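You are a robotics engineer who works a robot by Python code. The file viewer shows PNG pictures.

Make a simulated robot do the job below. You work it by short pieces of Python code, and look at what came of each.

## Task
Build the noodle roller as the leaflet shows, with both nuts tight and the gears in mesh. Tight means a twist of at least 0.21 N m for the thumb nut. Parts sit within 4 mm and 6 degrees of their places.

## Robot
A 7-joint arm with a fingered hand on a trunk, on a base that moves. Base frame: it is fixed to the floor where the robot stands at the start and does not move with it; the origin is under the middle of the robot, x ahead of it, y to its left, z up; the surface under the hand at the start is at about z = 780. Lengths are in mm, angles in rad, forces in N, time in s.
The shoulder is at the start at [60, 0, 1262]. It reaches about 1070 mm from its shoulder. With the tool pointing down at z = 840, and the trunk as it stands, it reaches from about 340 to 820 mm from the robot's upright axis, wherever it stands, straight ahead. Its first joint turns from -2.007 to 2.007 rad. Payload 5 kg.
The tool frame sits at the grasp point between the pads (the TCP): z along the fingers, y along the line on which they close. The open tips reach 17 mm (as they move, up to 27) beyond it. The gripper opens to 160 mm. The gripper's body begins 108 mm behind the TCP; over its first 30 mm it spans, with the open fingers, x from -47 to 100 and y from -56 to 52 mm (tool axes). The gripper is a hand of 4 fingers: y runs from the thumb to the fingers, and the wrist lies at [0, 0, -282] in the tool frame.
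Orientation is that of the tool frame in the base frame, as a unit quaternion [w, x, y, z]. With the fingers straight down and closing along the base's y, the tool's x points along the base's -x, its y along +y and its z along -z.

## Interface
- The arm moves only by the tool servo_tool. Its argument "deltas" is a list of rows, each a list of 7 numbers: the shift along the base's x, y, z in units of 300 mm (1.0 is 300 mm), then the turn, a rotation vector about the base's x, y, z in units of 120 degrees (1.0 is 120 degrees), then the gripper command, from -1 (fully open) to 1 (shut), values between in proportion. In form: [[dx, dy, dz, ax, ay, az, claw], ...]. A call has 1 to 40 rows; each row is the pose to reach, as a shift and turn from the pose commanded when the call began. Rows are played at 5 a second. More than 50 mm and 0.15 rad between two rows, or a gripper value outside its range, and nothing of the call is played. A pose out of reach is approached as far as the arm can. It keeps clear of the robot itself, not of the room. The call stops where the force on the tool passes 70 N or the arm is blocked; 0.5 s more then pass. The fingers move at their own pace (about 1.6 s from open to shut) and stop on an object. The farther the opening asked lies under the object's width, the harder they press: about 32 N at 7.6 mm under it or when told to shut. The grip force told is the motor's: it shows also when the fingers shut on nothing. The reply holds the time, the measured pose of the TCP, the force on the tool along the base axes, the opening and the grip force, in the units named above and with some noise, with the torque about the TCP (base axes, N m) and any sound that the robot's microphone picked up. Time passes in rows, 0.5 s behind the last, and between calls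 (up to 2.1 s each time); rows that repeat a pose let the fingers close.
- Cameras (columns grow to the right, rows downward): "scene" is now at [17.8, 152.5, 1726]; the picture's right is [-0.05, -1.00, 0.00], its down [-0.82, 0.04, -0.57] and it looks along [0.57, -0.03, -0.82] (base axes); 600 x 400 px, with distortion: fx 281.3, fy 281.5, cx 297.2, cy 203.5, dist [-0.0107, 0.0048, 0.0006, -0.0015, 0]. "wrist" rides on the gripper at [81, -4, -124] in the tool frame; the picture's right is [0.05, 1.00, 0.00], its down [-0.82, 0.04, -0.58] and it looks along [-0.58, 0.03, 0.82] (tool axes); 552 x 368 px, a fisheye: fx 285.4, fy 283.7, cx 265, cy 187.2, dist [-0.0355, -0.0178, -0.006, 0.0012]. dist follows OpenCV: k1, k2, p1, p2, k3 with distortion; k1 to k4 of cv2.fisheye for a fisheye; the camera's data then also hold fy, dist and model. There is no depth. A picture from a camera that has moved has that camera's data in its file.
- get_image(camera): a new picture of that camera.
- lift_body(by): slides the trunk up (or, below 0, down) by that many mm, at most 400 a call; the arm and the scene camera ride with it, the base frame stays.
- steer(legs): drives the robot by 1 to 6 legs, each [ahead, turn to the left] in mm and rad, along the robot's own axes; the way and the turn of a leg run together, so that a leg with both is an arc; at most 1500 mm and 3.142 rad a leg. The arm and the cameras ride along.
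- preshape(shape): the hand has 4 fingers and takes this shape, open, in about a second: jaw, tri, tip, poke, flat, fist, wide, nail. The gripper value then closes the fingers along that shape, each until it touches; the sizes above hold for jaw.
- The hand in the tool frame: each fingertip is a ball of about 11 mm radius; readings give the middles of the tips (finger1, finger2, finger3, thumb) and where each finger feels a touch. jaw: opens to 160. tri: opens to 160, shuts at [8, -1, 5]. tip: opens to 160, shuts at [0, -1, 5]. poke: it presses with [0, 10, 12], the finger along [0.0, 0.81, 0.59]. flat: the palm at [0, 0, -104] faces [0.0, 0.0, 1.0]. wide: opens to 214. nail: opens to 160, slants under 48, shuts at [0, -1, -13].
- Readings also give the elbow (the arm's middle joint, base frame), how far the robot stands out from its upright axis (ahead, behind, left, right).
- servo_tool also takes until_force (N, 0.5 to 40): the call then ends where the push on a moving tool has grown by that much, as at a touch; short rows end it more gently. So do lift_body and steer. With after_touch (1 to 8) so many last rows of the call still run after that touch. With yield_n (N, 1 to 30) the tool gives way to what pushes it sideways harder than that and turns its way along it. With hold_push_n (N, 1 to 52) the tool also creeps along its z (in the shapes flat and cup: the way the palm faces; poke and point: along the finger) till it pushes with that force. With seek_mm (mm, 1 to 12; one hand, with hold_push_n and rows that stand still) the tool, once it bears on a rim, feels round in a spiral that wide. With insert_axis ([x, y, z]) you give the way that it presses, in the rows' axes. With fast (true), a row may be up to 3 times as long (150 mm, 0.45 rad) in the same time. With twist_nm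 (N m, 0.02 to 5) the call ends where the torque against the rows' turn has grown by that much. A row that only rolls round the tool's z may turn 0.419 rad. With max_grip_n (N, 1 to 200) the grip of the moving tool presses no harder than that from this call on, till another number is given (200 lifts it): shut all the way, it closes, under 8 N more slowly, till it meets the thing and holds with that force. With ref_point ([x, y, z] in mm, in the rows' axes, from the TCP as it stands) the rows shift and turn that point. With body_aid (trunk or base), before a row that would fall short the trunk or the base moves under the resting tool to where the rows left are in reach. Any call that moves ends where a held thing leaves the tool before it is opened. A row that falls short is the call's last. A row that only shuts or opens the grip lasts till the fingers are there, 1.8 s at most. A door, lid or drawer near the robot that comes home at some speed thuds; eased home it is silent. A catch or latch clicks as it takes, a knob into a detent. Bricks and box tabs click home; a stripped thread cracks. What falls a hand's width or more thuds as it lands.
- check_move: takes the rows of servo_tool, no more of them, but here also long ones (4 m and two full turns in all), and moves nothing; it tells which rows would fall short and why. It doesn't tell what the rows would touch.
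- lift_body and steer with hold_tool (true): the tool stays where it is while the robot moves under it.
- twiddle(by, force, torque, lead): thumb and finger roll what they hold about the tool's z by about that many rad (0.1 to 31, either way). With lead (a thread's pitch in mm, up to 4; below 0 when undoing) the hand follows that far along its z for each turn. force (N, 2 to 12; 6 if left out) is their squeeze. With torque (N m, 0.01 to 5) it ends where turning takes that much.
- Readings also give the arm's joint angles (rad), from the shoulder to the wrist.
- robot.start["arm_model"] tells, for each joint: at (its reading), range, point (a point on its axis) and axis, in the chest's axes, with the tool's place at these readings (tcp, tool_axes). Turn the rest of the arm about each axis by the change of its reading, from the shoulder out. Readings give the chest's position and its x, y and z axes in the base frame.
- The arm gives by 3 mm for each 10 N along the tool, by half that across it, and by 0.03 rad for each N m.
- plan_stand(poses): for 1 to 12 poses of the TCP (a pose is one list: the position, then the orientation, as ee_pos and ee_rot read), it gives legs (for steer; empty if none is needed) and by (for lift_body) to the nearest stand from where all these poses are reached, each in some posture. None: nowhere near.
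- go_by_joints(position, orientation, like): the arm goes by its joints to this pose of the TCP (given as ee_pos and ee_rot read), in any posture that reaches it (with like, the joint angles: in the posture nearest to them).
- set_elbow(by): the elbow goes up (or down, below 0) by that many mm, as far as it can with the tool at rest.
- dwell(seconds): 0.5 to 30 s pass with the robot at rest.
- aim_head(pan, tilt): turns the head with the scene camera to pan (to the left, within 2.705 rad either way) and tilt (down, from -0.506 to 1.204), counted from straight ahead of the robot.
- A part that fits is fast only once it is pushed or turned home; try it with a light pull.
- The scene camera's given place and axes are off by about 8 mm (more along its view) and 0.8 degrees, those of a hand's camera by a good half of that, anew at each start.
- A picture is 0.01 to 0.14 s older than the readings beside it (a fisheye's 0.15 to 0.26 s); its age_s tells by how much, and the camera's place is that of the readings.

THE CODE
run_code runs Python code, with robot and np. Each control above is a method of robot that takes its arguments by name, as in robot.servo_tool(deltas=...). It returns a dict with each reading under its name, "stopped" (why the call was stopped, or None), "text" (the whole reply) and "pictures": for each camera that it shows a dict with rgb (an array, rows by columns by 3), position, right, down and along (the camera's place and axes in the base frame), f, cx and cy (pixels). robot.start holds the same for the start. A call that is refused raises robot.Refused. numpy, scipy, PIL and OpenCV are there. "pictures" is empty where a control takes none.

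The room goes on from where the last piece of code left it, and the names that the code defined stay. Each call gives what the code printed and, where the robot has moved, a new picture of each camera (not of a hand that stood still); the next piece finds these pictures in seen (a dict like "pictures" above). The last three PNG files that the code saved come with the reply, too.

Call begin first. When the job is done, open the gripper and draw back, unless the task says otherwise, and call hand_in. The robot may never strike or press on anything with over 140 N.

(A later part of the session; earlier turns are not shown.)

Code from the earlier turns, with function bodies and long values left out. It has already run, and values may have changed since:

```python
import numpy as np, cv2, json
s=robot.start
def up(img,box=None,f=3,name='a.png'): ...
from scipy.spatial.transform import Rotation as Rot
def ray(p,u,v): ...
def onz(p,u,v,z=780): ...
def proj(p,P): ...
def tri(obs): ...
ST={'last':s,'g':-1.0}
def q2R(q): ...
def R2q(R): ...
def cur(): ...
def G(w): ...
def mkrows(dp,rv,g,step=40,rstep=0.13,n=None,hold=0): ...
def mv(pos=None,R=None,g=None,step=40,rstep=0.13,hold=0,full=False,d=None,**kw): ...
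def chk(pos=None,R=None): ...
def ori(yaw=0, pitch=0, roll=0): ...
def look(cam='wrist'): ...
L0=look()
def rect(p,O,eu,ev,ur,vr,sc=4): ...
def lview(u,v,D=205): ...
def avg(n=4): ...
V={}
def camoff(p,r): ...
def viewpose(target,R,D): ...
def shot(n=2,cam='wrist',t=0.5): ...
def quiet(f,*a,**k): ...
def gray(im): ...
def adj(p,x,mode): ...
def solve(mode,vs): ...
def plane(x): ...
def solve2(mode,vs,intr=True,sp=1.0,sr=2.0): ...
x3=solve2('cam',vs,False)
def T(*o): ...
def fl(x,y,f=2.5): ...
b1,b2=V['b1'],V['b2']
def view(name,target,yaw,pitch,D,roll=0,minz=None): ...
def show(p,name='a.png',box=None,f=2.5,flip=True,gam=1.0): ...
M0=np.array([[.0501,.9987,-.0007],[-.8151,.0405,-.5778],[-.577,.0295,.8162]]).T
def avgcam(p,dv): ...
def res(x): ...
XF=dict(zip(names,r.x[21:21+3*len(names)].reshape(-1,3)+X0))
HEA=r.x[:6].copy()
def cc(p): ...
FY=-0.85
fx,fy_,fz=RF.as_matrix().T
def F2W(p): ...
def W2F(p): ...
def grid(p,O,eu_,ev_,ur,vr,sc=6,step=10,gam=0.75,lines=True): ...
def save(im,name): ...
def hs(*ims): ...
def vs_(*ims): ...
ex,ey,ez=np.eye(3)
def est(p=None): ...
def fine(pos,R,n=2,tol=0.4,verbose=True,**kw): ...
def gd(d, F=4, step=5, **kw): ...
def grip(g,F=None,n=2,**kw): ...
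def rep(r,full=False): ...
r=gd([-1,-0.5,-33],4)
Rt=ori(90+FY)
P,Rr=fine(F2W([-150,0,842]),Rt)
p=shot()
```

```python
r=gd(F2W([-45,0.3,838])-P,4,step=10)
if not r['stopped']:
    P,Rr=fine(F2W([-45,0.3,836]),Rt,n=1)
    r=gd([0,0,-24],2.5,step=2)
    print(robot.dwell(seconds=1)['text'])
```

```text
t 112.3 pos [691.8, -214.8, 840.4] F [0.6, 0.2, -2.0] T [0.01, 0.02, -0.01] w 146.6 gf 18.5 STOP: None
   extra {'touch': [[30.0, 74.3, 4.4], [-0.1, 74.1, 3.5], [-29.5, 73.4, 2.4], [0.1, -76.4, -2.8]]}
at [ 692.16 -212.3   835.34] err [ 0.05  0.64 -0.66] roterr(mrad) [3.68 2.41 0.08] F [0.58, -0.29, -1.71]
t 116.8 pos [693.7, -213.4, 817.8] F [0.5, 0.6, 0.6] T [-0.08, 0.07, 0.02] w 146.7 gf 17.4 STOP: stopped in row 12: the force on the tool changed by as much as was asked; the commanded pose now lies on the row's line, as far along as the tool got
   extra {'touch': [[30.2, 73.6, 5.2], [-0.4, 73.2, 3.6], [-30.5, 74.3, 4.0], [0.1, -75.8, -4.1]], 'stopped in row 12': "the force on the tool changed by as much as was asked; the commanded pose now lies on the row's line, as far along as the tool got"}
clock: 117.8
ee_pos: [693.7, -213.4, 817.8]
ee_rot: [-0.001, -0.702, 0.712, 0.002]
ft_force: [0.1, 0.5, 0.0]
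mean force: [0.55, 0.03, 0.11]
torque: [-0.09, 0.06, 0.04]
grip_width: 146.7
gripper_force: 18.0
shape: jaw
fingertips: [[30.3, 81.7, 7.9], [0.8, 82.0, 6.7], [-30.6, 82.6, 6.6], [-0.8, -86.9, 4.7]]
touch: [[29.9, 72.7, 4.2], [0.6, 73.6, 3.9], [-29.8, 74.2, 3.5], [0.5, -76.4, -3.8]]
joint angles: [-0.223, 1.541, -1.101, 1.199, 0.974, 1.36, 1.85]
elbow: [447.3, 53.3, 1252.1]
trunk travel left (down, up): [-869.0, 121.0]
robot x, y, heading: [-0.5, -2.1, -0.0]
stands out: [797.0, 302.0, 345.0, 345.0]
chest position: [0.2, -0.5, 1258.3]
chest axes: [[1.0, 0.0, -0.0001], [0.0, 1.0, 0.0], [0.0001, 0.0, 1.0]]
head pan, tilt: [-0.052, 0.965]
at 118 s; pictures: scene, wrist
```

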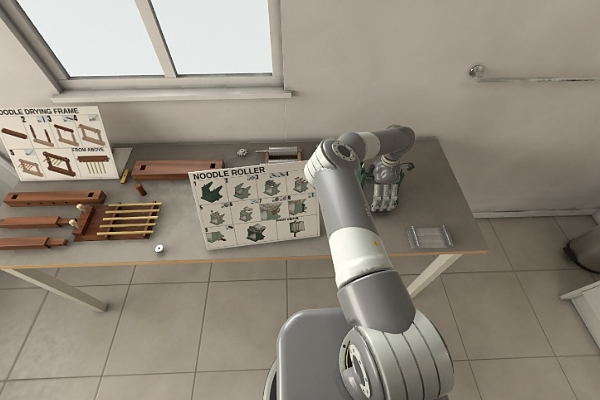

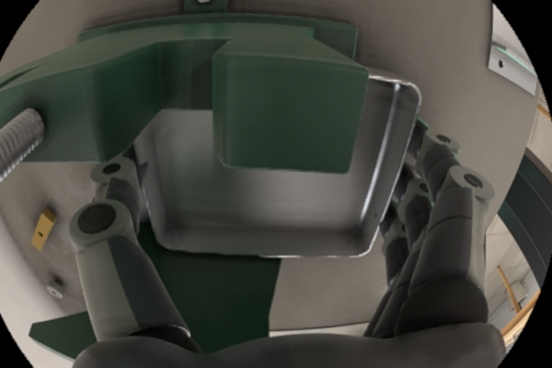

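```python
grip(-1,n=3)
r=gd([0,0,35],4,step=8)
quiet(mv,F2W([-118,0,855]),Rt,step=25)
grip(G(22),n=2)
P,Rr=fine(F2W([-119,0,850]),Rt,n=1)
p=shot();save(grid(p,F2W([0,0,822]),fx,fy_,(-160,50),(-80,80),5),'a.png')
```

```text
t 119.1 pos [693.0, -212.4, 818.1] F [-0.5, -0.4, 0.7] T [0.01, -0.03, -0.02] w 159.6 gf 0.0 STOP: None
   extra {'mean force': [0.23, -0.22, 0.15]}
   tips [[29.3, 90.2, 6.7], [-0.5, 90.8, 5.7], [-30.1, 91.0, 7.4], [-0.1, -92.4, 3.9]] {}
t 120.9 pos [693.4, -213.6, 852.9] F [-0.4, 0.5, 0.4] T [0.02, 0.02, -0.04] w 159.7 gf 0.1 STOP: None
t 125.2 pos [619.2, -212.2, 854.1] F [-0.2, 0.2, -0.2] T [0.01, -0.01, -0.02] w 21.8 gf 0.1 STOP: None
   extra {'mean force': [-0.02, 0.01, -0.05]}
   tips [[30.5, 21.4, 5.2], [-0.3, 21.0, 6.0], [-29.9, 20.0, 5.4], [-0.3, -23.4, 3.9]] {}
at [ 617.22 -209.93  851.08] err [-0.9   2.21  1.08] roterr(mrad) [-4.32  2.24  7.35] F [0.12, 0.07, 0.13]
at 127 s; pictures: scene, wrist, a.png
```

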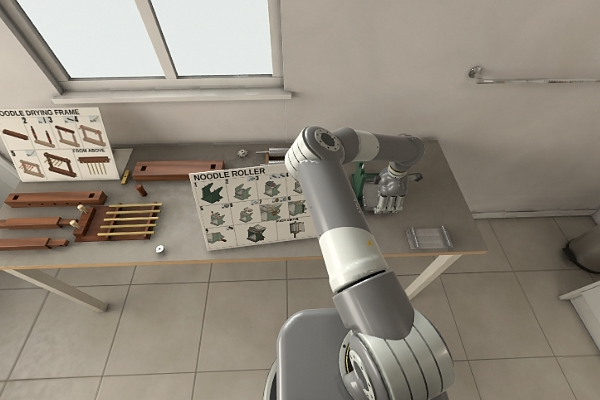

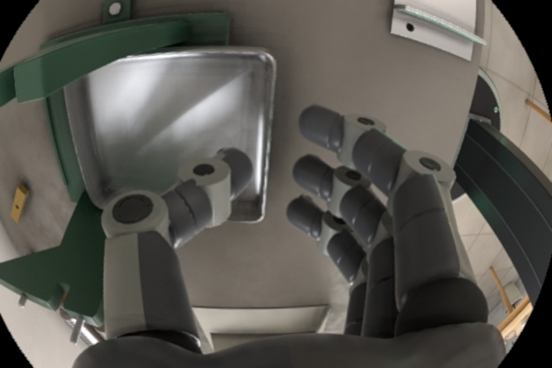

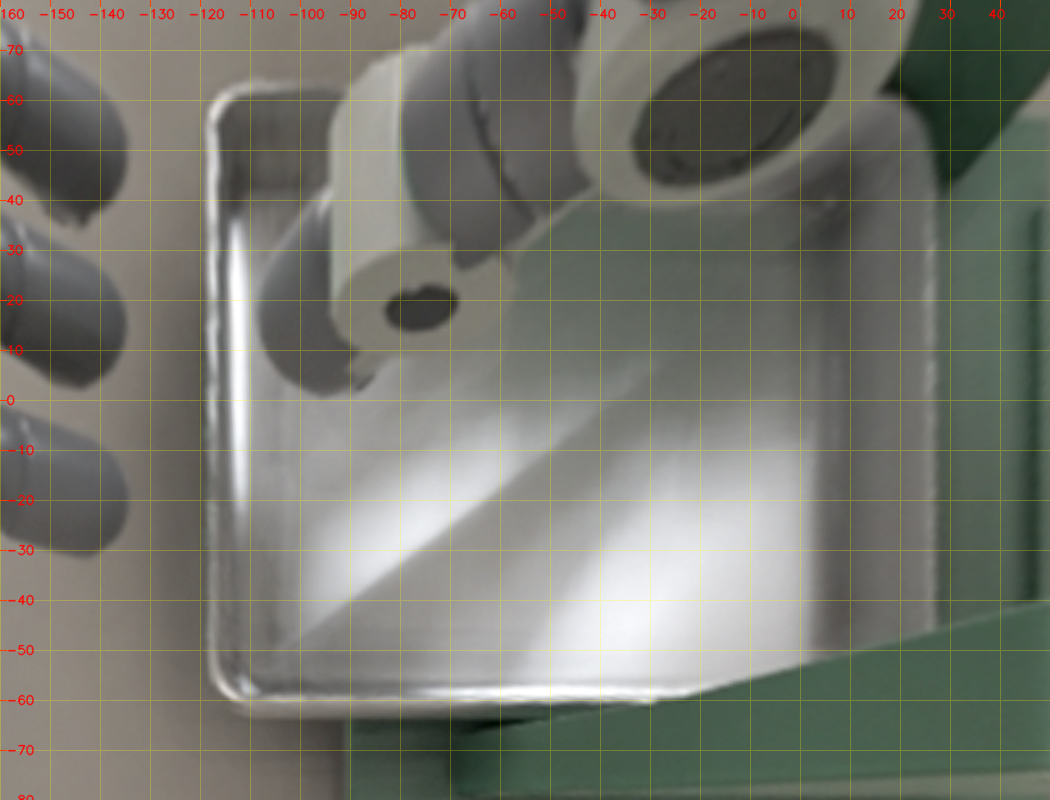

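```python
r=gd([0,-1.5,-31],3,step=6)
if not r['stopped']:
    r=gd(fx*58,4,step=3)
    print(W2F(r['ee_pos']),r['fingertips'])
```

```text
t 128.9 pos [616.8, -212.0, 819.6] F [0.7, 0.2, -1.2] T [-0.01, -0.03, 0.02] w 21.4 gf 0.0 STOP: None
t 133.3 pos [675.1, -214.7, 820.2] F [-0.7, -0.3, 0.5] T [0.02, 0.0, 0.0] w 21.5 gf 0.0 STOP: None
   extra {'touch': [[29.6, 12.4, 6.2], None, [-29.8, 10.3, 7.9], None]}
[-61.98  -1.72 820.2 ] [[29.6, 21.5, 5.3], [-0.5, 21.9, 6.3], [-29.9, 21.2, 7.2], [0.8, -23.8, 4.2]]
at 133 s; pictures: scene, wrist
```

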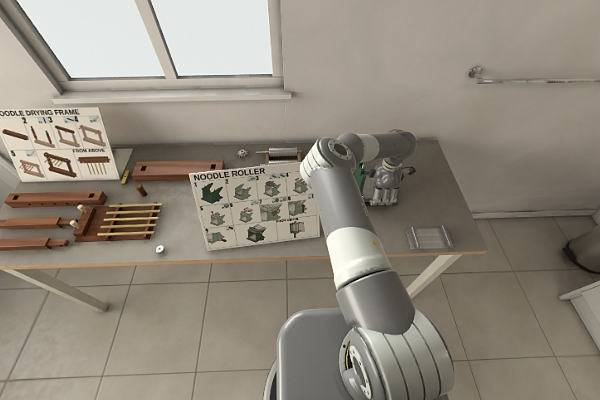

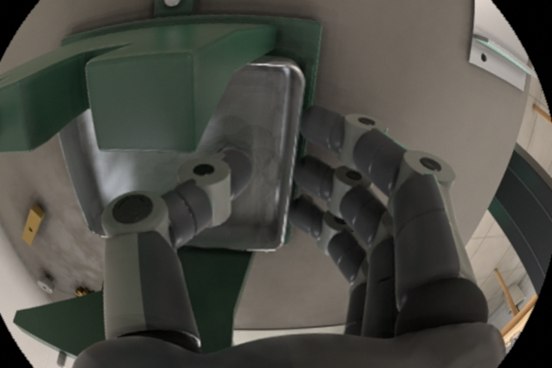

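```python
gd(-fx*8,3,step=4)
gd([0,0,40],4,step=10)
quiet(mv,F2W([-110,0,900]),Rt);quiet(mv,F2W([-90,0,1000]),Rt,g=-1)
quiet(mv,F2W([-60,0,1000]),ori(135,0));quiet(mv,F2W([-30,0,1000]),ori(180,0))
view('f7',F2W([0,0,820]),180,-32,330)
quiet(mv,F2W([-30,0,1000]),ori(180,0))
view('f8',F2W([0,0,810]),180,-10,330)
save(hs(grid(V['f7'],F2W([0,0,817]),fx,fy_,(-100,100),(-80,80),4),grid(V['f8'],F2W([0,0,817]),fx,fy_,(-100,100),(-80,80),4)),'a.png')
```

```text
t 134.2 pos [667.5, -212.4, 819.8] F [0.2, -0.2, 0.6] T [0.03, -0.05, 0.02] w 21.5 gf 0.0 STOP: None
t 136.3 pos [668.3, -212.2, 859.7] F [0.3, -0.2, 0.6] T [-0.01, -0.01, 0.06] w 21.5 gf 0.0 STOP: None
f7 [751.7, -207.7, 1002.2] [-0.061, 0.86, -0.586, 1.679, 1.306, 0.641, -0.084]
f8 [818.4, -210.4, 972.5] [-0.019, 1.267, -0.784, 0.874, 0.536, 1.288, 0.578]
at 147 s; pictures: scene, wrist, a.png
```

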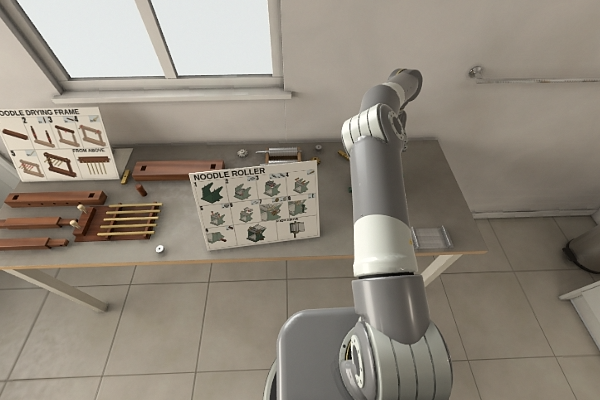

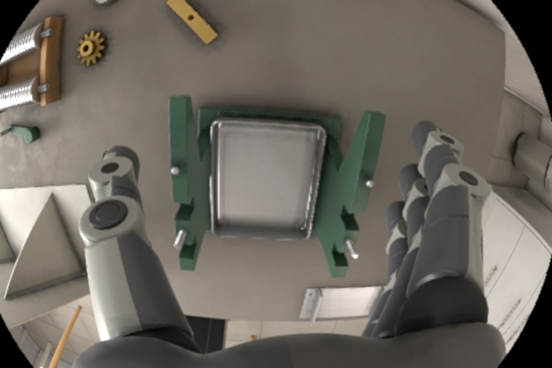

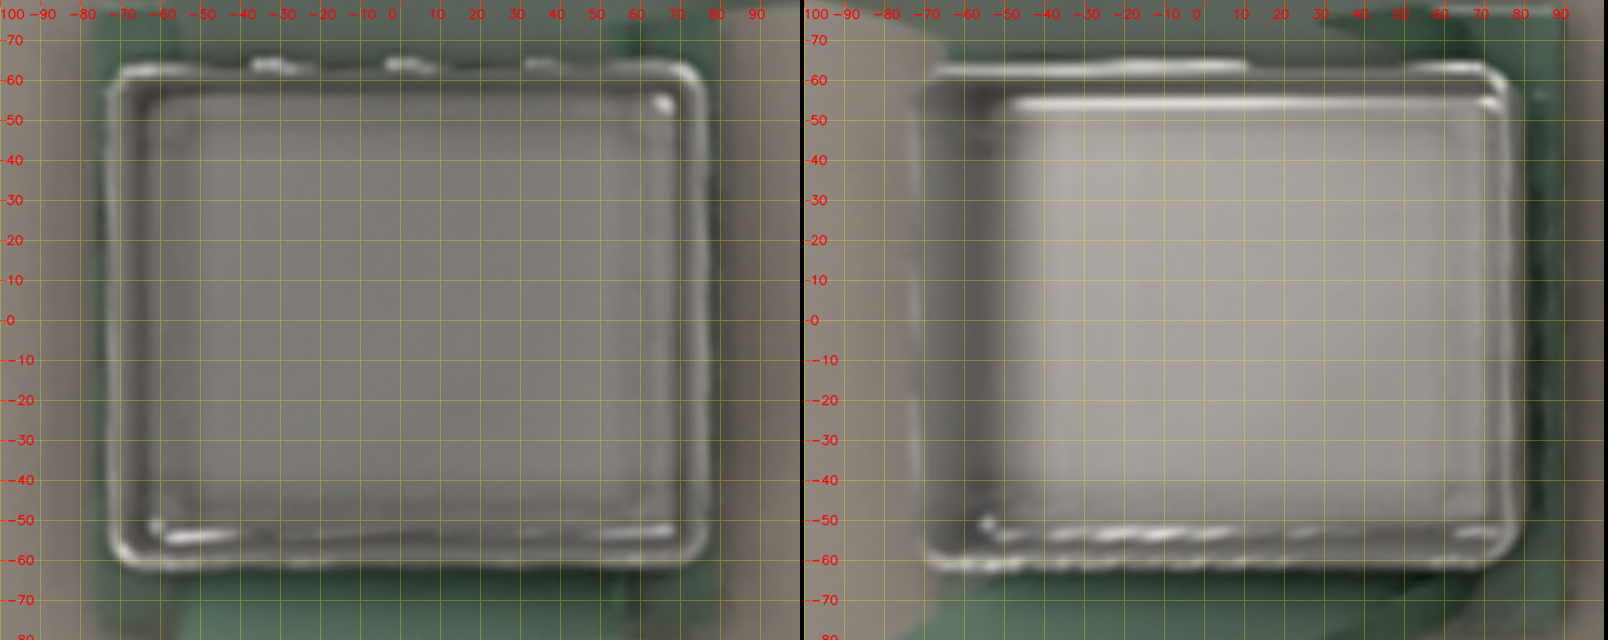

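```python
quiet(mv,[700,-180,1100],ori(180,0))
quiet(mv,[560,-120,1130],ori(-90,0))
r=rep(robot.steer(legs=[[200,0]]),True)
```

```text
t 153.0 pos [758.6, -120.4, 1130.3] F [0.4, 0.6, -0.3] T [0.01, 0.04, 0.0] w 159.5 gf 0.1 STOP: None
clock: 153.0
ee_pos: [758.6, -120.4, 1130.3]
ee_rot: [0.0, 0.707, 0.707, -0.002]
ft_force: [0.4, 0.6, -0.3]
torque: [0.01, 0.04, 0.0]
grip_width: 159.5
gripper_force: 0.1
shape: jaw
fingertips: [[31.2, 89.2, 6.2], [-0.3, 91.4, 6.8], [-30.4, 91.1, 5.8], [-0.6, -93.3, 3.8]]
joint angles: [-0.279, 0.431, -0.632, 1.836, -0.012, 1.143, -0.792]
elbow: [445.2, 32.6, 1602.1]
trunk travel left (down, up): [-874.0, 116.0]
robot x, y, heading: [196.5, 1.8, -0.004]
stands out: [664.0, 302.0, 345.0, 345.0]
chest position: [197.1, 0.0, 1264.3]
chest axes: [[1.0, -0.0016, -0.0006], [0.0016, 1.0, 0.0], [0.0006, 0.0, 1.0]]
head pan, tilt: [-0.052, 0.965]
at 153 s; pictures: scene, wrist
```

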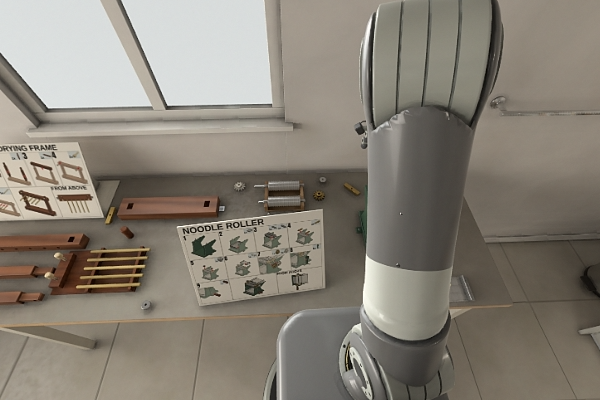

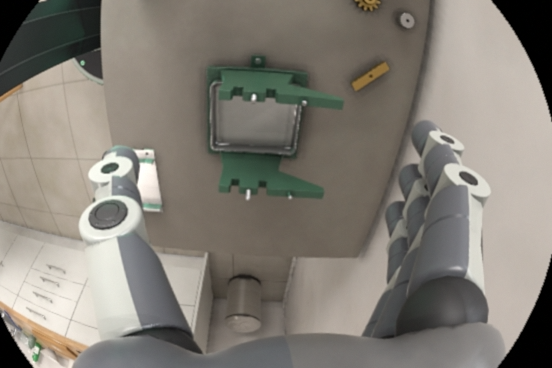

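```python
def overlay(p,pts,name,f=2.5,box=None,flip=True,gam=0.8,r=3):
    im=(255*(p['rgb']/255.)**gam).astype(np.uint8);uv=proj(cc(p),np.array(pts))
    if box is not None: im=im[box[1]:box[3],box[0]:box[2]];uv=uv-np.array(box[:2])
    im=cv2.resize(np.ascontiguousarray(im),None,fx=f,fy=f,interpolation=cv2.INTER_CUBIC)
    for u,v in uv: cv2.circle(im,(int(((u+.5)*f-.5)*16),int(((v+.5)*f-.5)*16)),r*16,(255,0,0),1,cv2.LINE_AA,4)
    if flip: im=im[::-1,::-1]
    if name: save(im,name)
    return im
view('f9',F2W([20,0,900]),-90,-15,260)
overlay(V['f9'],[XF[k] for k in XF],'a.png')
quiet(mv,[780,-60,1100],ori(-45,0))
quiet(mv,[790,60,1100],ori(0,10));V['s1']=shot()
quiet(mv,[800,170,1060],ori(0,0));V['s2']=shot()
show(V['s1'],'b.png');show(V['s2'],'c.png')
```

```text
f9 [753.0, -175.5, 1006.3] [0.134, 0.696, -0.422, 1.772, 0.319, 1.117, -1.213]
at 161 s; pictures: scene, wrist, a.png, b.png, c.png
```

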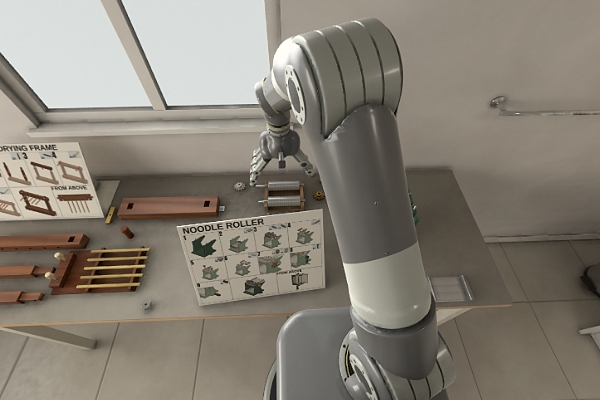

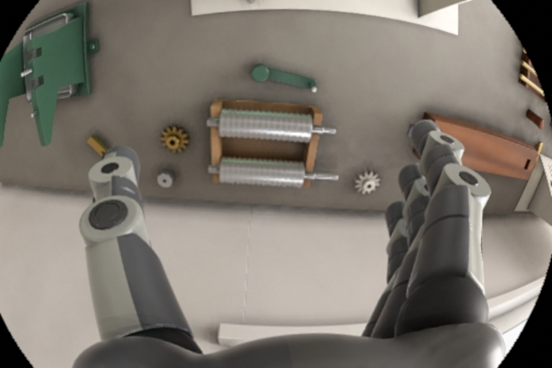

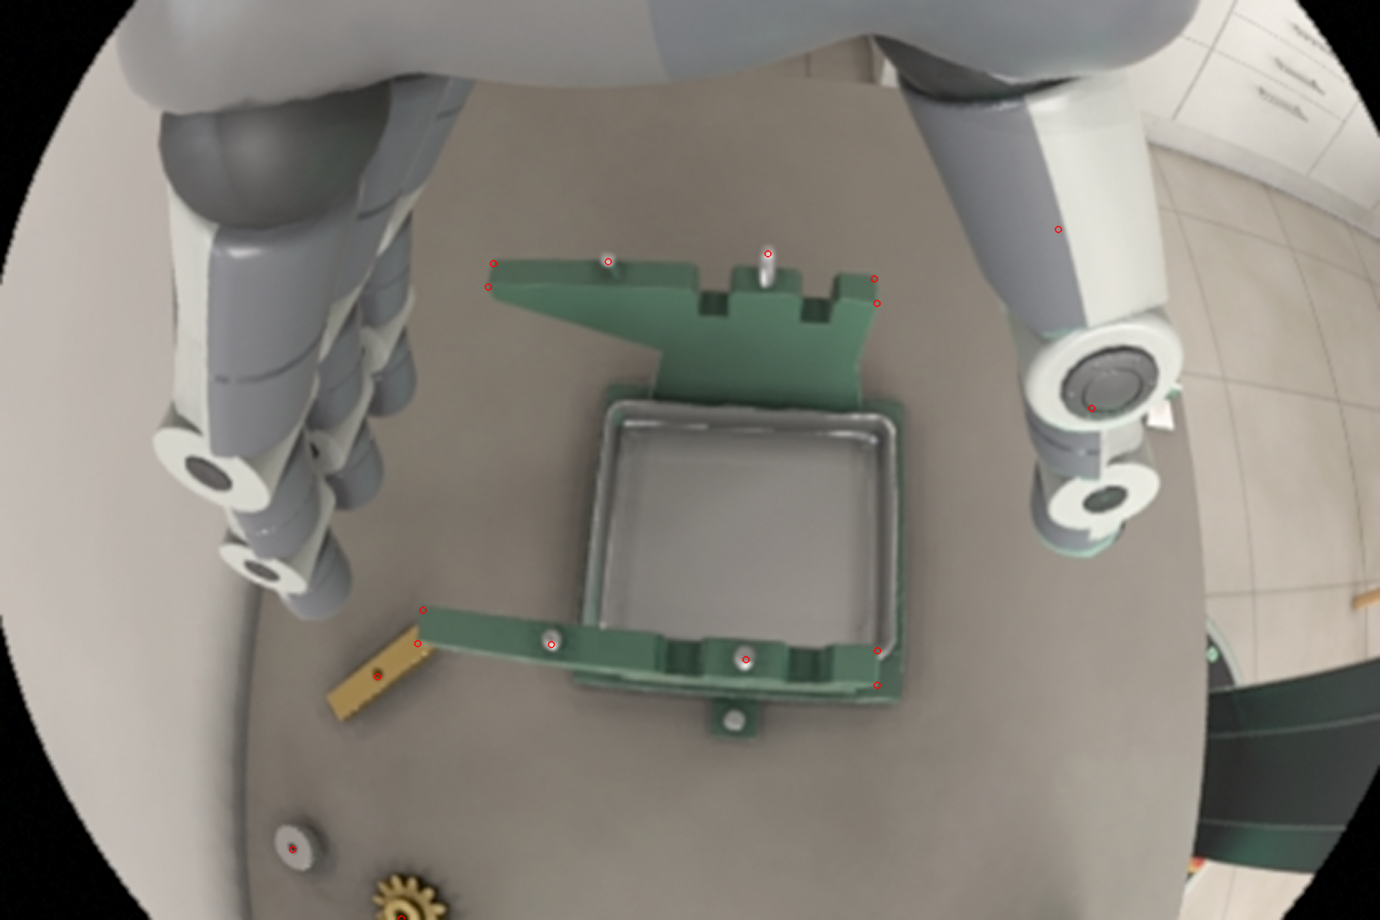

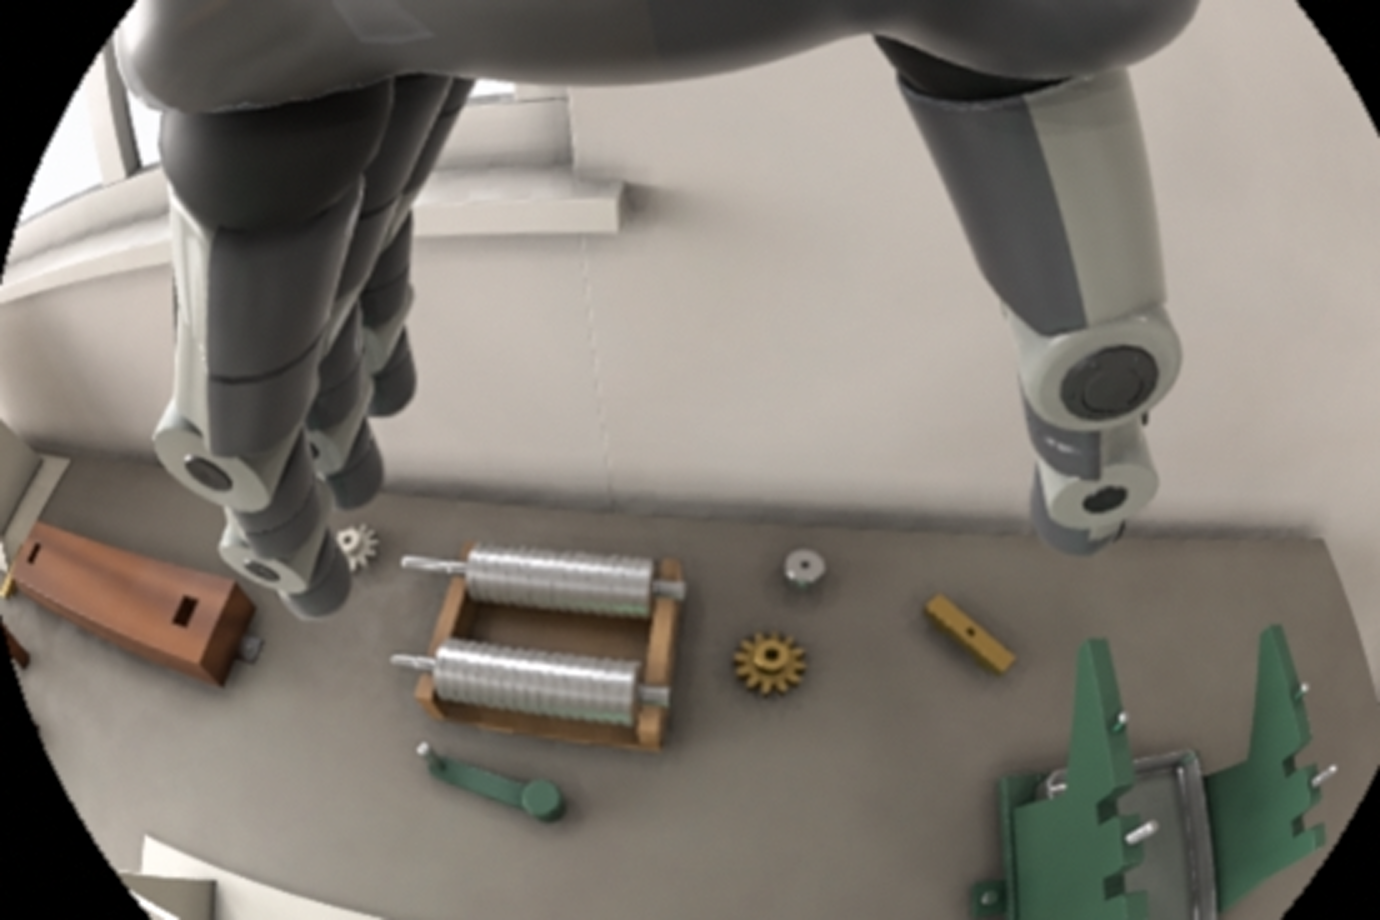

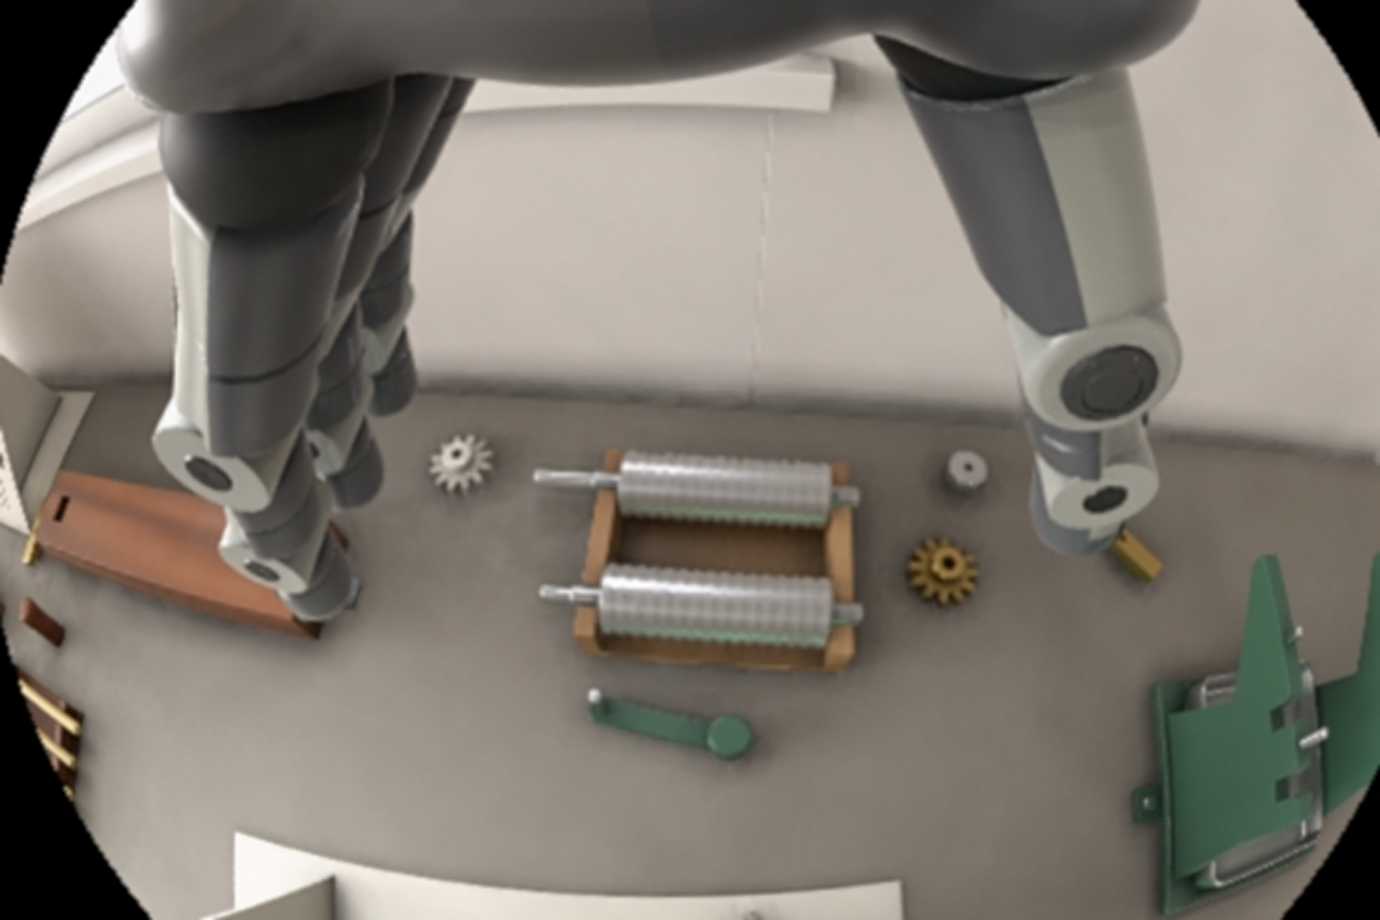

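```python
s1,s2=V['s1'],V['s2']
print('sill front-bottom corner',T((b1,*fl(776,206)),(s1,*fl(617,231)),(s2,*fl(832,108)),(b2,*fl(499,109))))
print('sill front-top corner',T((b1,*fl(780,176)),(s1,*fl(619,197)),(s2,*fl(834,74))))
print('sill back-top corner',T((b1,*fl(780,160)),(s1,*fl(624,181)),(s2,*fl(834,59))))
for u,v in [(700,515),(1000,535),(1320,540),(400,497)]: print('table back',onz(cc(s1),*fl(u,v),780))
print('leaflet base',onz(cc(s2),*fl(237,833),782),onz(cc(s2),*fl(900,882),782))
print('leaflet top R',T((b1,*fl(975,884)),(b2,*fl(405,715))))
PL=plane(x3);cL=PL.mean(0);nL=np.linalg.svd(PL-cL)[2][2];nL*=-np.sign(nL[0]);print(cL,nL)
o,d=ray(cc(L0),*fl(340,185));print(o+d*((cL-o)@nL)/(d@nL))
AM=s['arm_model'];JP=np.array(AM['point']);JA=np.array(AM['axis']);JA/=np.linalg.norm(JA,axis=1)[:,None];J0=np.array(AM['at']);JR=np.array(AM['range'])
def FK(q,chest=None,cax=None):
    Rm=np.eye(3);t=np.zeros(3);pts=[];axs=[]
    for i in range(7):
        pts.append(Rm@JP[i]+t);axs.append(Rm@JA[i])
        Ri=Rot.from_rotvec(JA[i]*(q[i]-J0[i])).as_matrix();t=t+Rm@(JP[i]-Ri@JP[i]);Rm=Rm@Ri
    tcp=Rm@np.array(AM['tcp'])+t;Rt_=Rm@np.array(AM['tool_axes']).T
    if chest is None: chest=np.array(ST['last']['chest position']);cax=np.array(ST['last']['chest axes']).T
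    if cax is None: cax=np.eye(3)
    return cax@tcp+chest,cax@Rt_,np.array(pts)@cax.T+chest,np.array(axs)@cax.T
def IK(pos,R,q0,chest=None,cax=None,it=60):
    q=np.array(q0,float)
    for k in range(it):
        p,M,pts,axs=FK(q,chest,cax);e=np.r_[pos-p,300*(R*Rot.from_matrix(M).inv()).as_rotvec()]
        if np.linalg.norm(e)<0.5: break
        Jm=np.vstack([np.cross(axs,p-pts).T,300*axs.T]);dq=Jm.T@np.linalg.solve(Jm@Jm.T+400*np.eye(6),e)
        dq*=min(1,0.3/np.abs(dq).max());q=np.clip(q+dq,JR[:,0]+.02,JR[:,1]-.02)
    return q,np.linalg.norm(e),pts
r=ST['last'];print(FK(r['joint angles'])[0],r['ee_pos'],FK(r['joint angles'])[2])
```

```text
sill front-bottom corner (array([1029.93,  121.05, 1033.57]), [1.3, 0.7, 1.4, 1.0])
sill front-top corner (array([1036.67,  120.39, 1051.25]), [0.9, 0.4, 1.0])
sill back-top corner (array([1050.16,  119.88, 1054.63]), [1.1, 0.5, 1.6])
table back [1043.88   77.84  780.  ]
table back [1034.41 -167.99  780.  ]
table back [1024.49 -584.06  780.  ]
table back [1041.65  336.82  780.  ]
leaflet base [674.09 471.17 782.  ] [710.49  54.16 782.  ]
leaflet top R (array([ 671.54,   51.36, 1042.9 ]), [0.7, 0.7])
[579.83 279.07 929.04] [-0.86 -0.08  0.5 ]
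[ 624.3   474.19 1035.2 ]
[ 797.38  168.05 1061.73] [797.9, 167.5, 1061.6] [[ 255.81   -0.09 1165.41]
 [ 255.8    -0.1  1265.41]
 [ 313.8    25.43 1362.62]
 [ 481.42   93.06 1568.09]
 [ 598.79  124.01 1516.57]
 [ 797.49  169.17 1343.53]
 [ 797.44  168.88 1273.53]]
at 161 s; pictures: none, as the robot has not moved
```

```python
def envd(P):
    # distance of a point to the big obstacles (leaflet board, wall, sill)
    P=np.array(P);d={}
    a=np.array([522,41,780.]);b=np.array([487,458,780.]);c_=np.array([671.5,51,1043.])
    e1=(b-a)/np.linalg.norm(b-a);e2=c_-a;e2=e2-e1*(e2@e1);L2=np.linalg.norm(e2);e2/=L2
    q=a+e1*np.clip((P-a)@e1,0,425)+e2*np.clip((P-a)@e2,0,L2);d['leaf']=np.linalg.norm(P-q)
    d['wall']=1045-P[0]
    q=np.clip(P,[1015,115,1028],[1100,1500,1062]);d['sill']=np.linalg.norm(P-q)
    d['table']=np.linalg.norm(P-np.clip(P,[450,-590,740],[1045,1600,780]))
    return d
def clear(pos,R,q0=None,w=100,verbose=True):
    pos=np.array(pos,float);q,e,pts=IK(pos,R,ST['last']['joint angles'] if q0 is None else q0)
    S=[(pos+R.apply(p),r,nm) for p,r,nm in [([0,0,-282],60,'wrist'),([0,0,-220],50,'wr2'),([0,0,-150],62,'palm'),([82,-4,-124],25,'cam'),([30,w,-5],14,'f1'),([-30,w,-5],14,'f3'),([0,-w,-5],14,'th'),([30,max(62,w*.85),-50],14,'k1'),([-30,max(62,w*.85),-50],14,'k3'),([0,-max(62,w*.85),-50],16,'kt')]]
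    S+=[(pts[3]+(pts[5]-pts[3])*a,65,'fore%.1f'%a) for a in(0,.25,.5,.75)]
    best={}
    for P,r,nm in S:
        for k,v in envd(P).items():
            if k not in best or v-r<best[k][0]: best[k]=(round(v-r),nm)
    if verbose: print('IK err %.1f'%e,q,best)
    return q,e,best
for tg_,yaw,pitch,D in [([915,215,812],-170,-25,230),([915,215,812],0,-15,230),([915,280,812],-90,10,220),([915,100,812],-270,10,230)]:
    R=ori(yaw,pitch);t=viewpose(tg_,R,D);print(t);clear(t,R,w=92)
```

```text
[931.78 219.77 892.17]
IK err 0.2 [-0.76  1.08 -0.58  1.58  1.15  0.42  0.69] {'leaf': (127, 'wrist'), 'wall': (59, 'f1'), 'sill': (37, 'cam'), 'table': (90, 'f3')}
[883.99 213.22 887.94]
IK err 0.0 [-0.34  1.28 -0.1   0.87 -0.25  1.49 -1.78] {'leaf': (154, 'cam'), 'wall': (28, 'wrist'), 'sill': (30, 'palm'), 'table': (91, 'f3')}
[913.51 333.1  860.68]
IK err 0.3 [-0.68  1.5  -0.57  0.57  0.03  1.47 -0.  ] {'leaf': (116, 'fore0.5'), 'wall': (25, 'f1'), 'sill': (41, 'palm'), 'table': (66, 'f1')}
[916.79  39.8  867.72]
IK err 5.0 [ 0.5   1.32  0.87  1.28 -1.17  1.09 -2.98] {'leaf': (181, 'fore0.8'), 'wall': (22, 'th'), 'sill': (80, 'palm'), 'table': (73, 'f1')}
at 161 s; pictures: none, as the robot has not moved
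```

```python
quiet(mv,[840,200,1000],ori(0,0))
view('r1',[905,205,812],0,-8,235)
quiet(mv,[860,250,950],ori(-45,0),g=G(120))
view('r2',[905,275,812],-90,8,225)
quiet(mv,[880,250,950],ori(-135,-10))
view('r3',[910,205,812],-175,-28,235)
show(V['r1'],'a.png',gam=0.9);show(V['r2'],'b.png',gam=0.9);show(V['r3'],'c.png',gam=0.9)
```

```text
r1 [862.0, 204.7, 891.3] [-0.368, 1.091, -0.101, 1.232, -0.145, 1.122, -1.656]
r2 [903.6, 331.2, 861.1] [-0.719, 1.422, -0.564, 0.733, 0.101, 1.36, -0.017]
r3 [923.9, 207.3, 897.2] [-0.726, 1.016, -0.499, 1.67, 1.306, 0.246, 0.651]
at 172 s; pictures: scene, wrist, a.png, b.png, c.png
```

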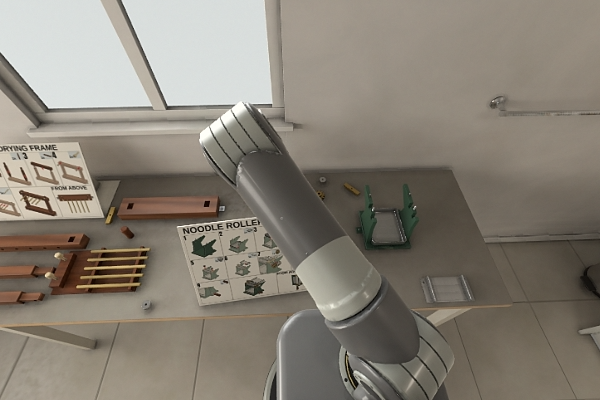

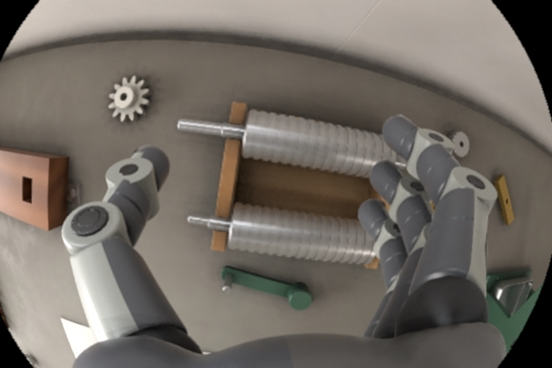

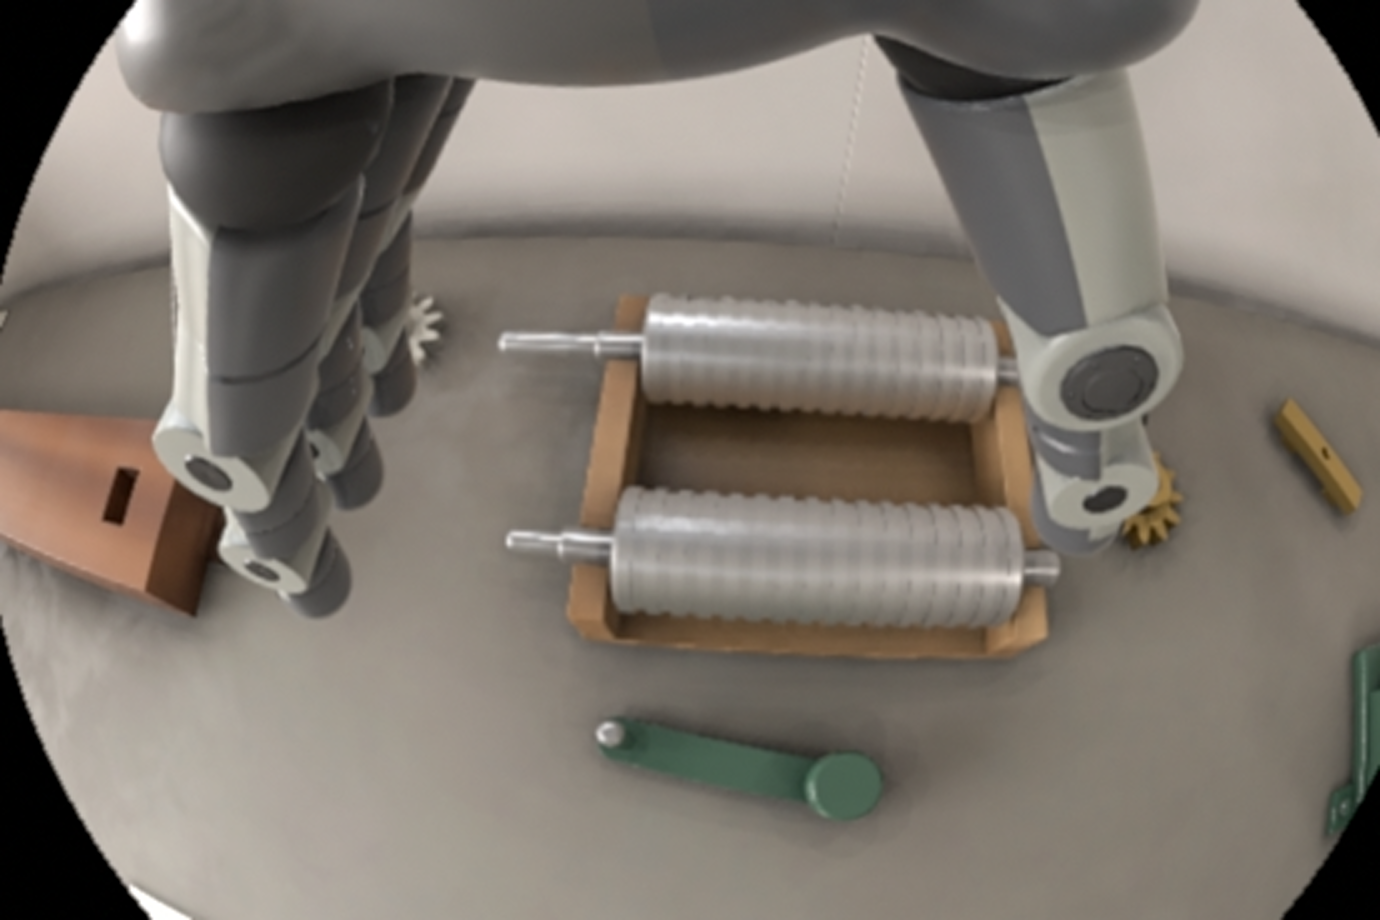

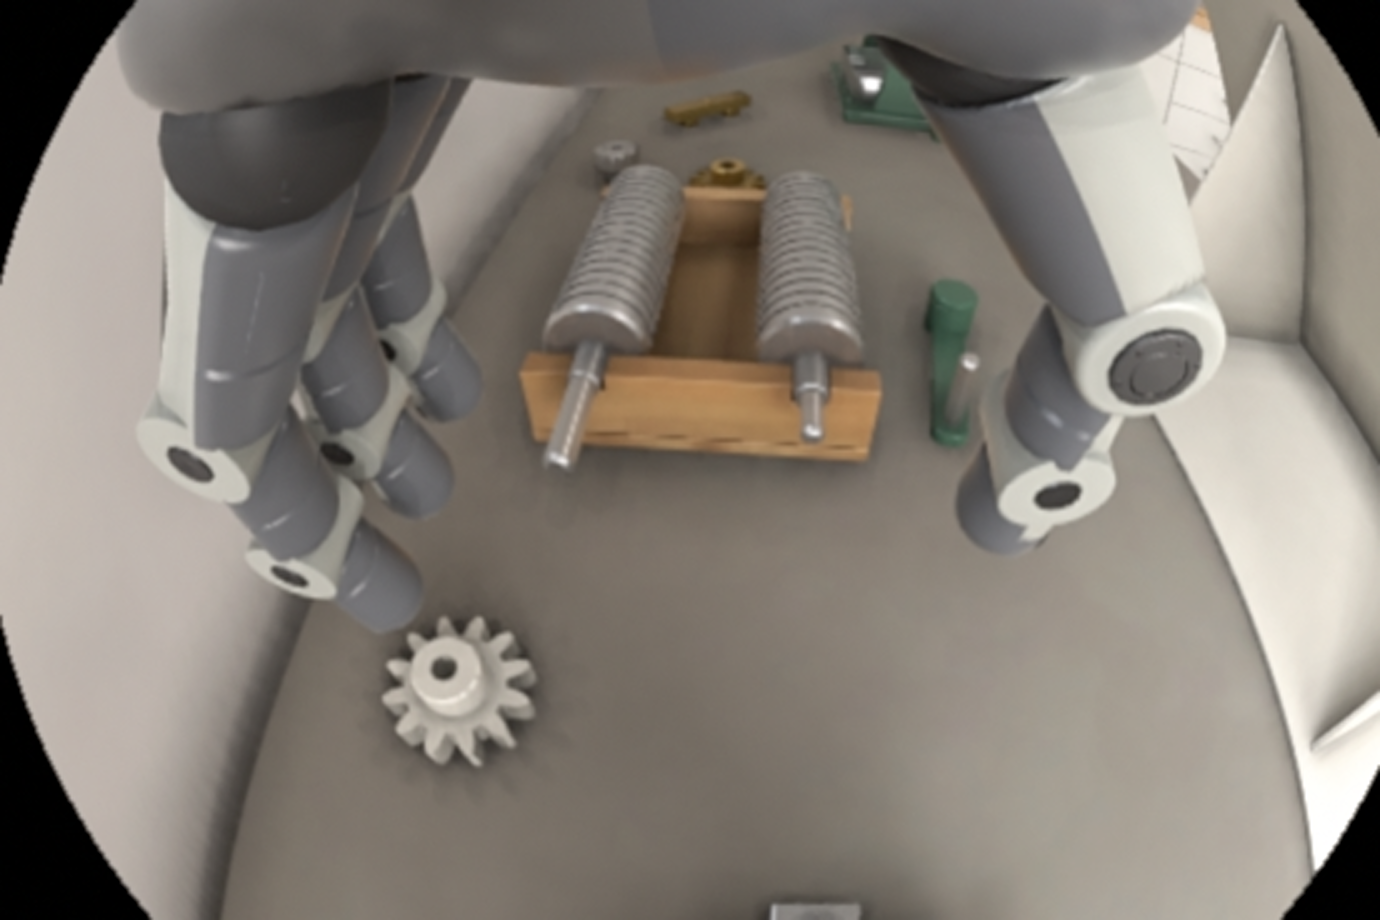

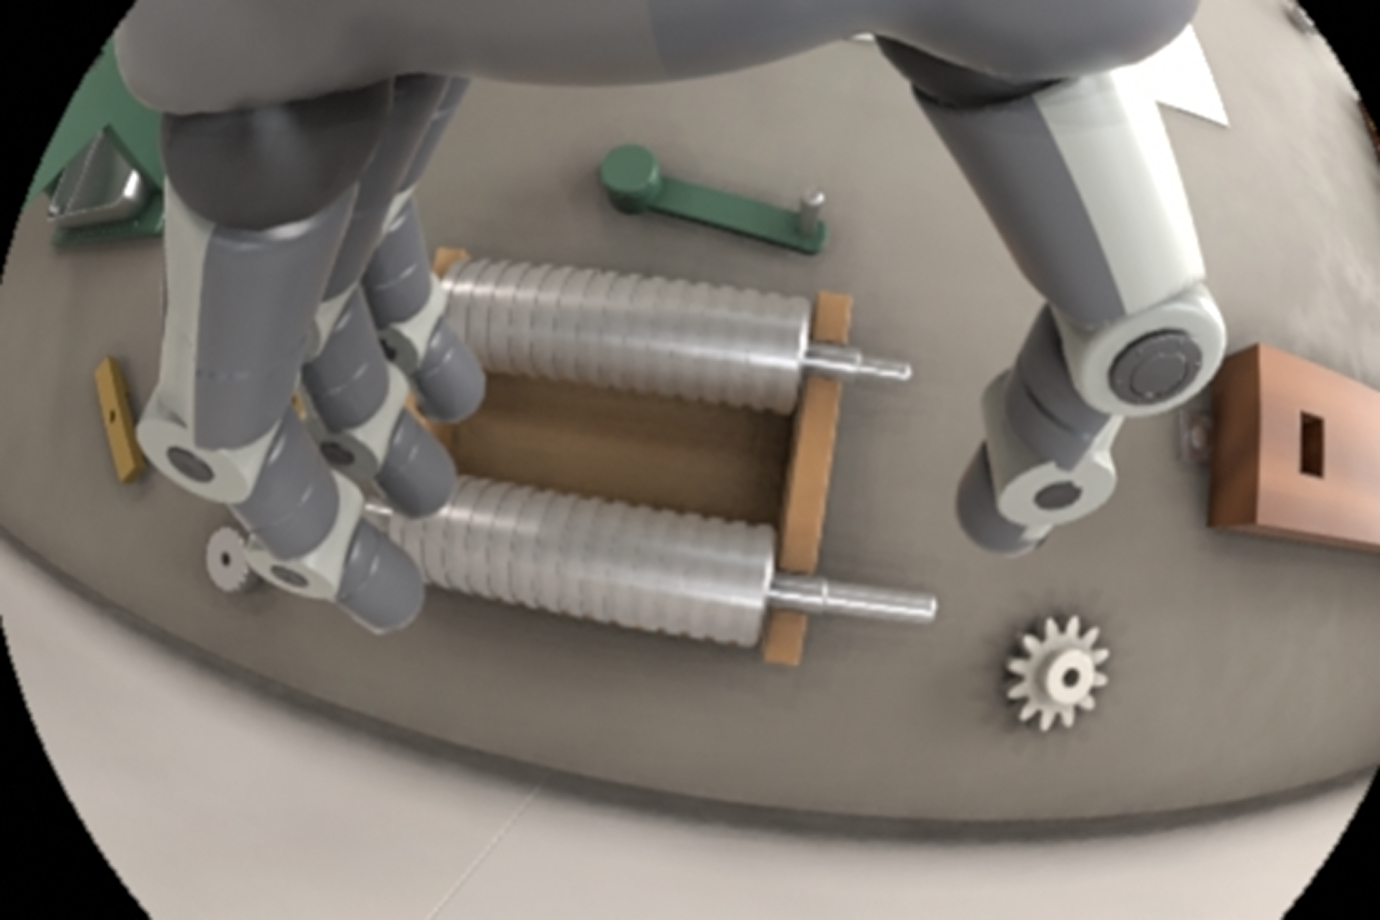

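```python
r1,r2,r3=V['r1'],V['r2'],V['r3']
print('long end',T((r1,*fl(501,342)),(r2,*fl(558,466)),(r3,*fl(936,608))))
print('short end',T((r1,*fl(508,540)),(r2,*fl(812,435)),(r3,*fl(910,372))))
print('white hole',T((r2,*fl(443,668)),(r3,*fl(1071,678)),(s2,*fl(456,454))))
print('crank pin top',T((r1,*fl(609,733)),(r2,*fl(970,360)),(r3,*fl(813,197))))
print('crank hub top',T((r1,*fl(843,786)),(r2,*fl(954,294)),(r3,*fl(628,171))))
save(hs(grid(r1,[0,0,818],ex,ey,(835,985),(60,300),4),grid(r3,[0,0,818],ex,ey,(835,985),(60,300),4)),'a.png')
```

```text
long end (array([951.05, 288.82, 814.97]), [0.7, 0.6, 0.2])
short end (array([871.23, 270.02, 814.76]), [0.3, 0.1, 0.4])
white hole (array([975.5 , 355.28, 799.17]), [0.2, 0.2, 0.3])
crank pin top (array([810.44, 229.28, 818.01]), [0.4, 0.6, 0.5])
crank hub top (array([797.53, 156.06, 799.42]), [0.7, 0.7, 1.0])
at 172 s; pictures: a.png
```

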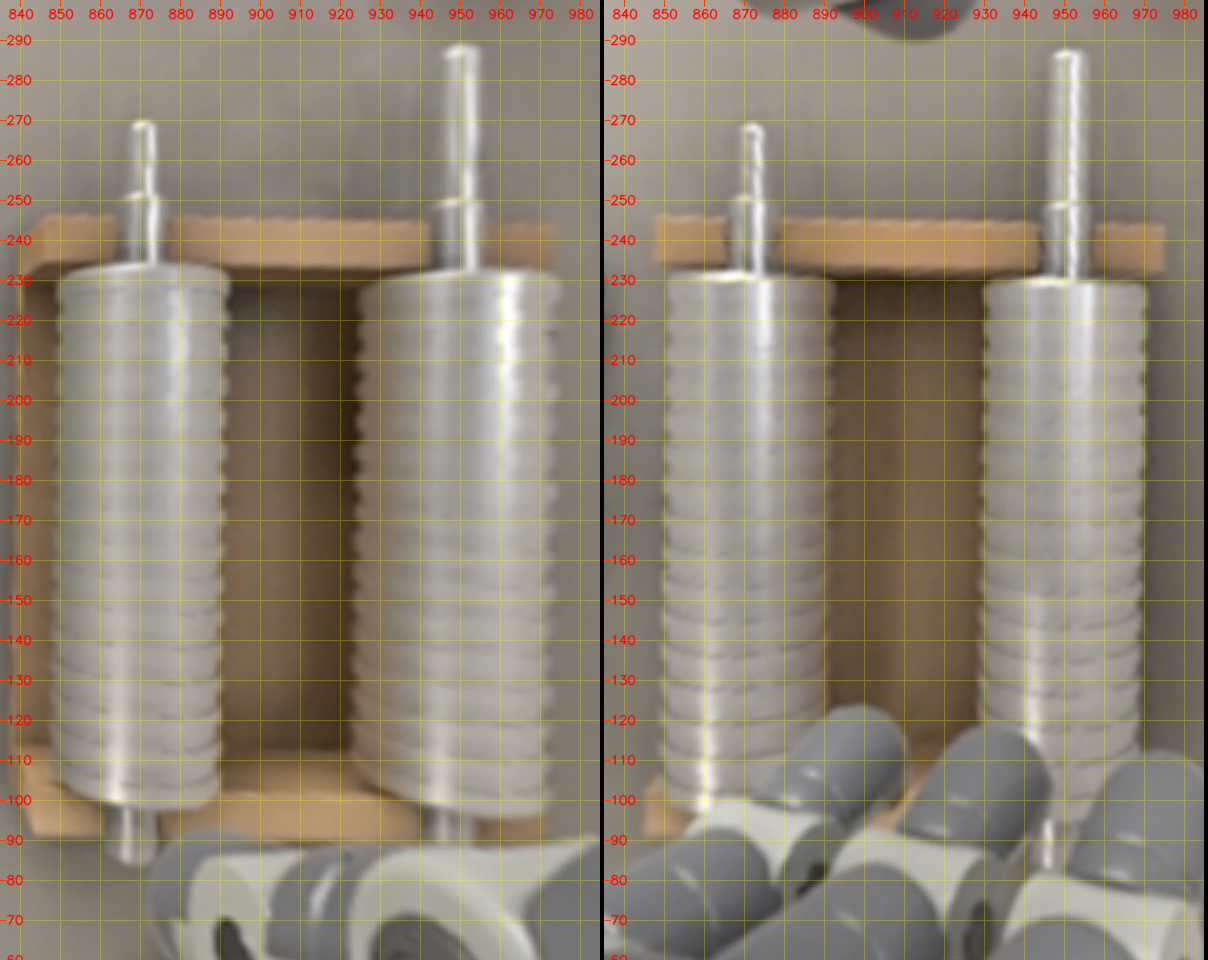

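```python
def toolcam(p):
    q=dict(p);Mh=M0@Rot.from_rotvec(HEA[3:]/1000).as_matrix()
    q['position']=np.array([82.15,-3.9,-124.05])+M0@HEA[:3];q['right'],q['down'],q['along']=Mh.T;q['corr']=True;return q
def handview(p,x=0,sc=5,ur=(-90,90),vr=(-100,40)):
    # tool y to the right, tool z downward
    return grid(toolcam(p),[x,0,0],[0,1,0],[0,0,-1],ur,(-vr[1],-vr[0]),sc)
quiet(mv,[870,190,940],ori(-135,-5))
Rr_=ori(-90+FY)
quiet(mv,[870,168,900],Rr_,g=G(50),hold=3)
p=shot();print(p['r']['fingertips'],p['r']['grip_width'])
save(hs(handview(p,11,4),handview(p,41,4)),'a.png')
tp=np.array(p['r']['fingertips']);overlay(toolcam(p),tp,'b.png',flip=False)
```

```text
[[30.5, 35.4, 6.0], [-0.4, 34.6, 5.7], [-29.9, 35.1, 5.2], [0.0, -37.4, 4.7]] 50.0
at 176 s; pictures: scene, wrist, a.png, b.png
```

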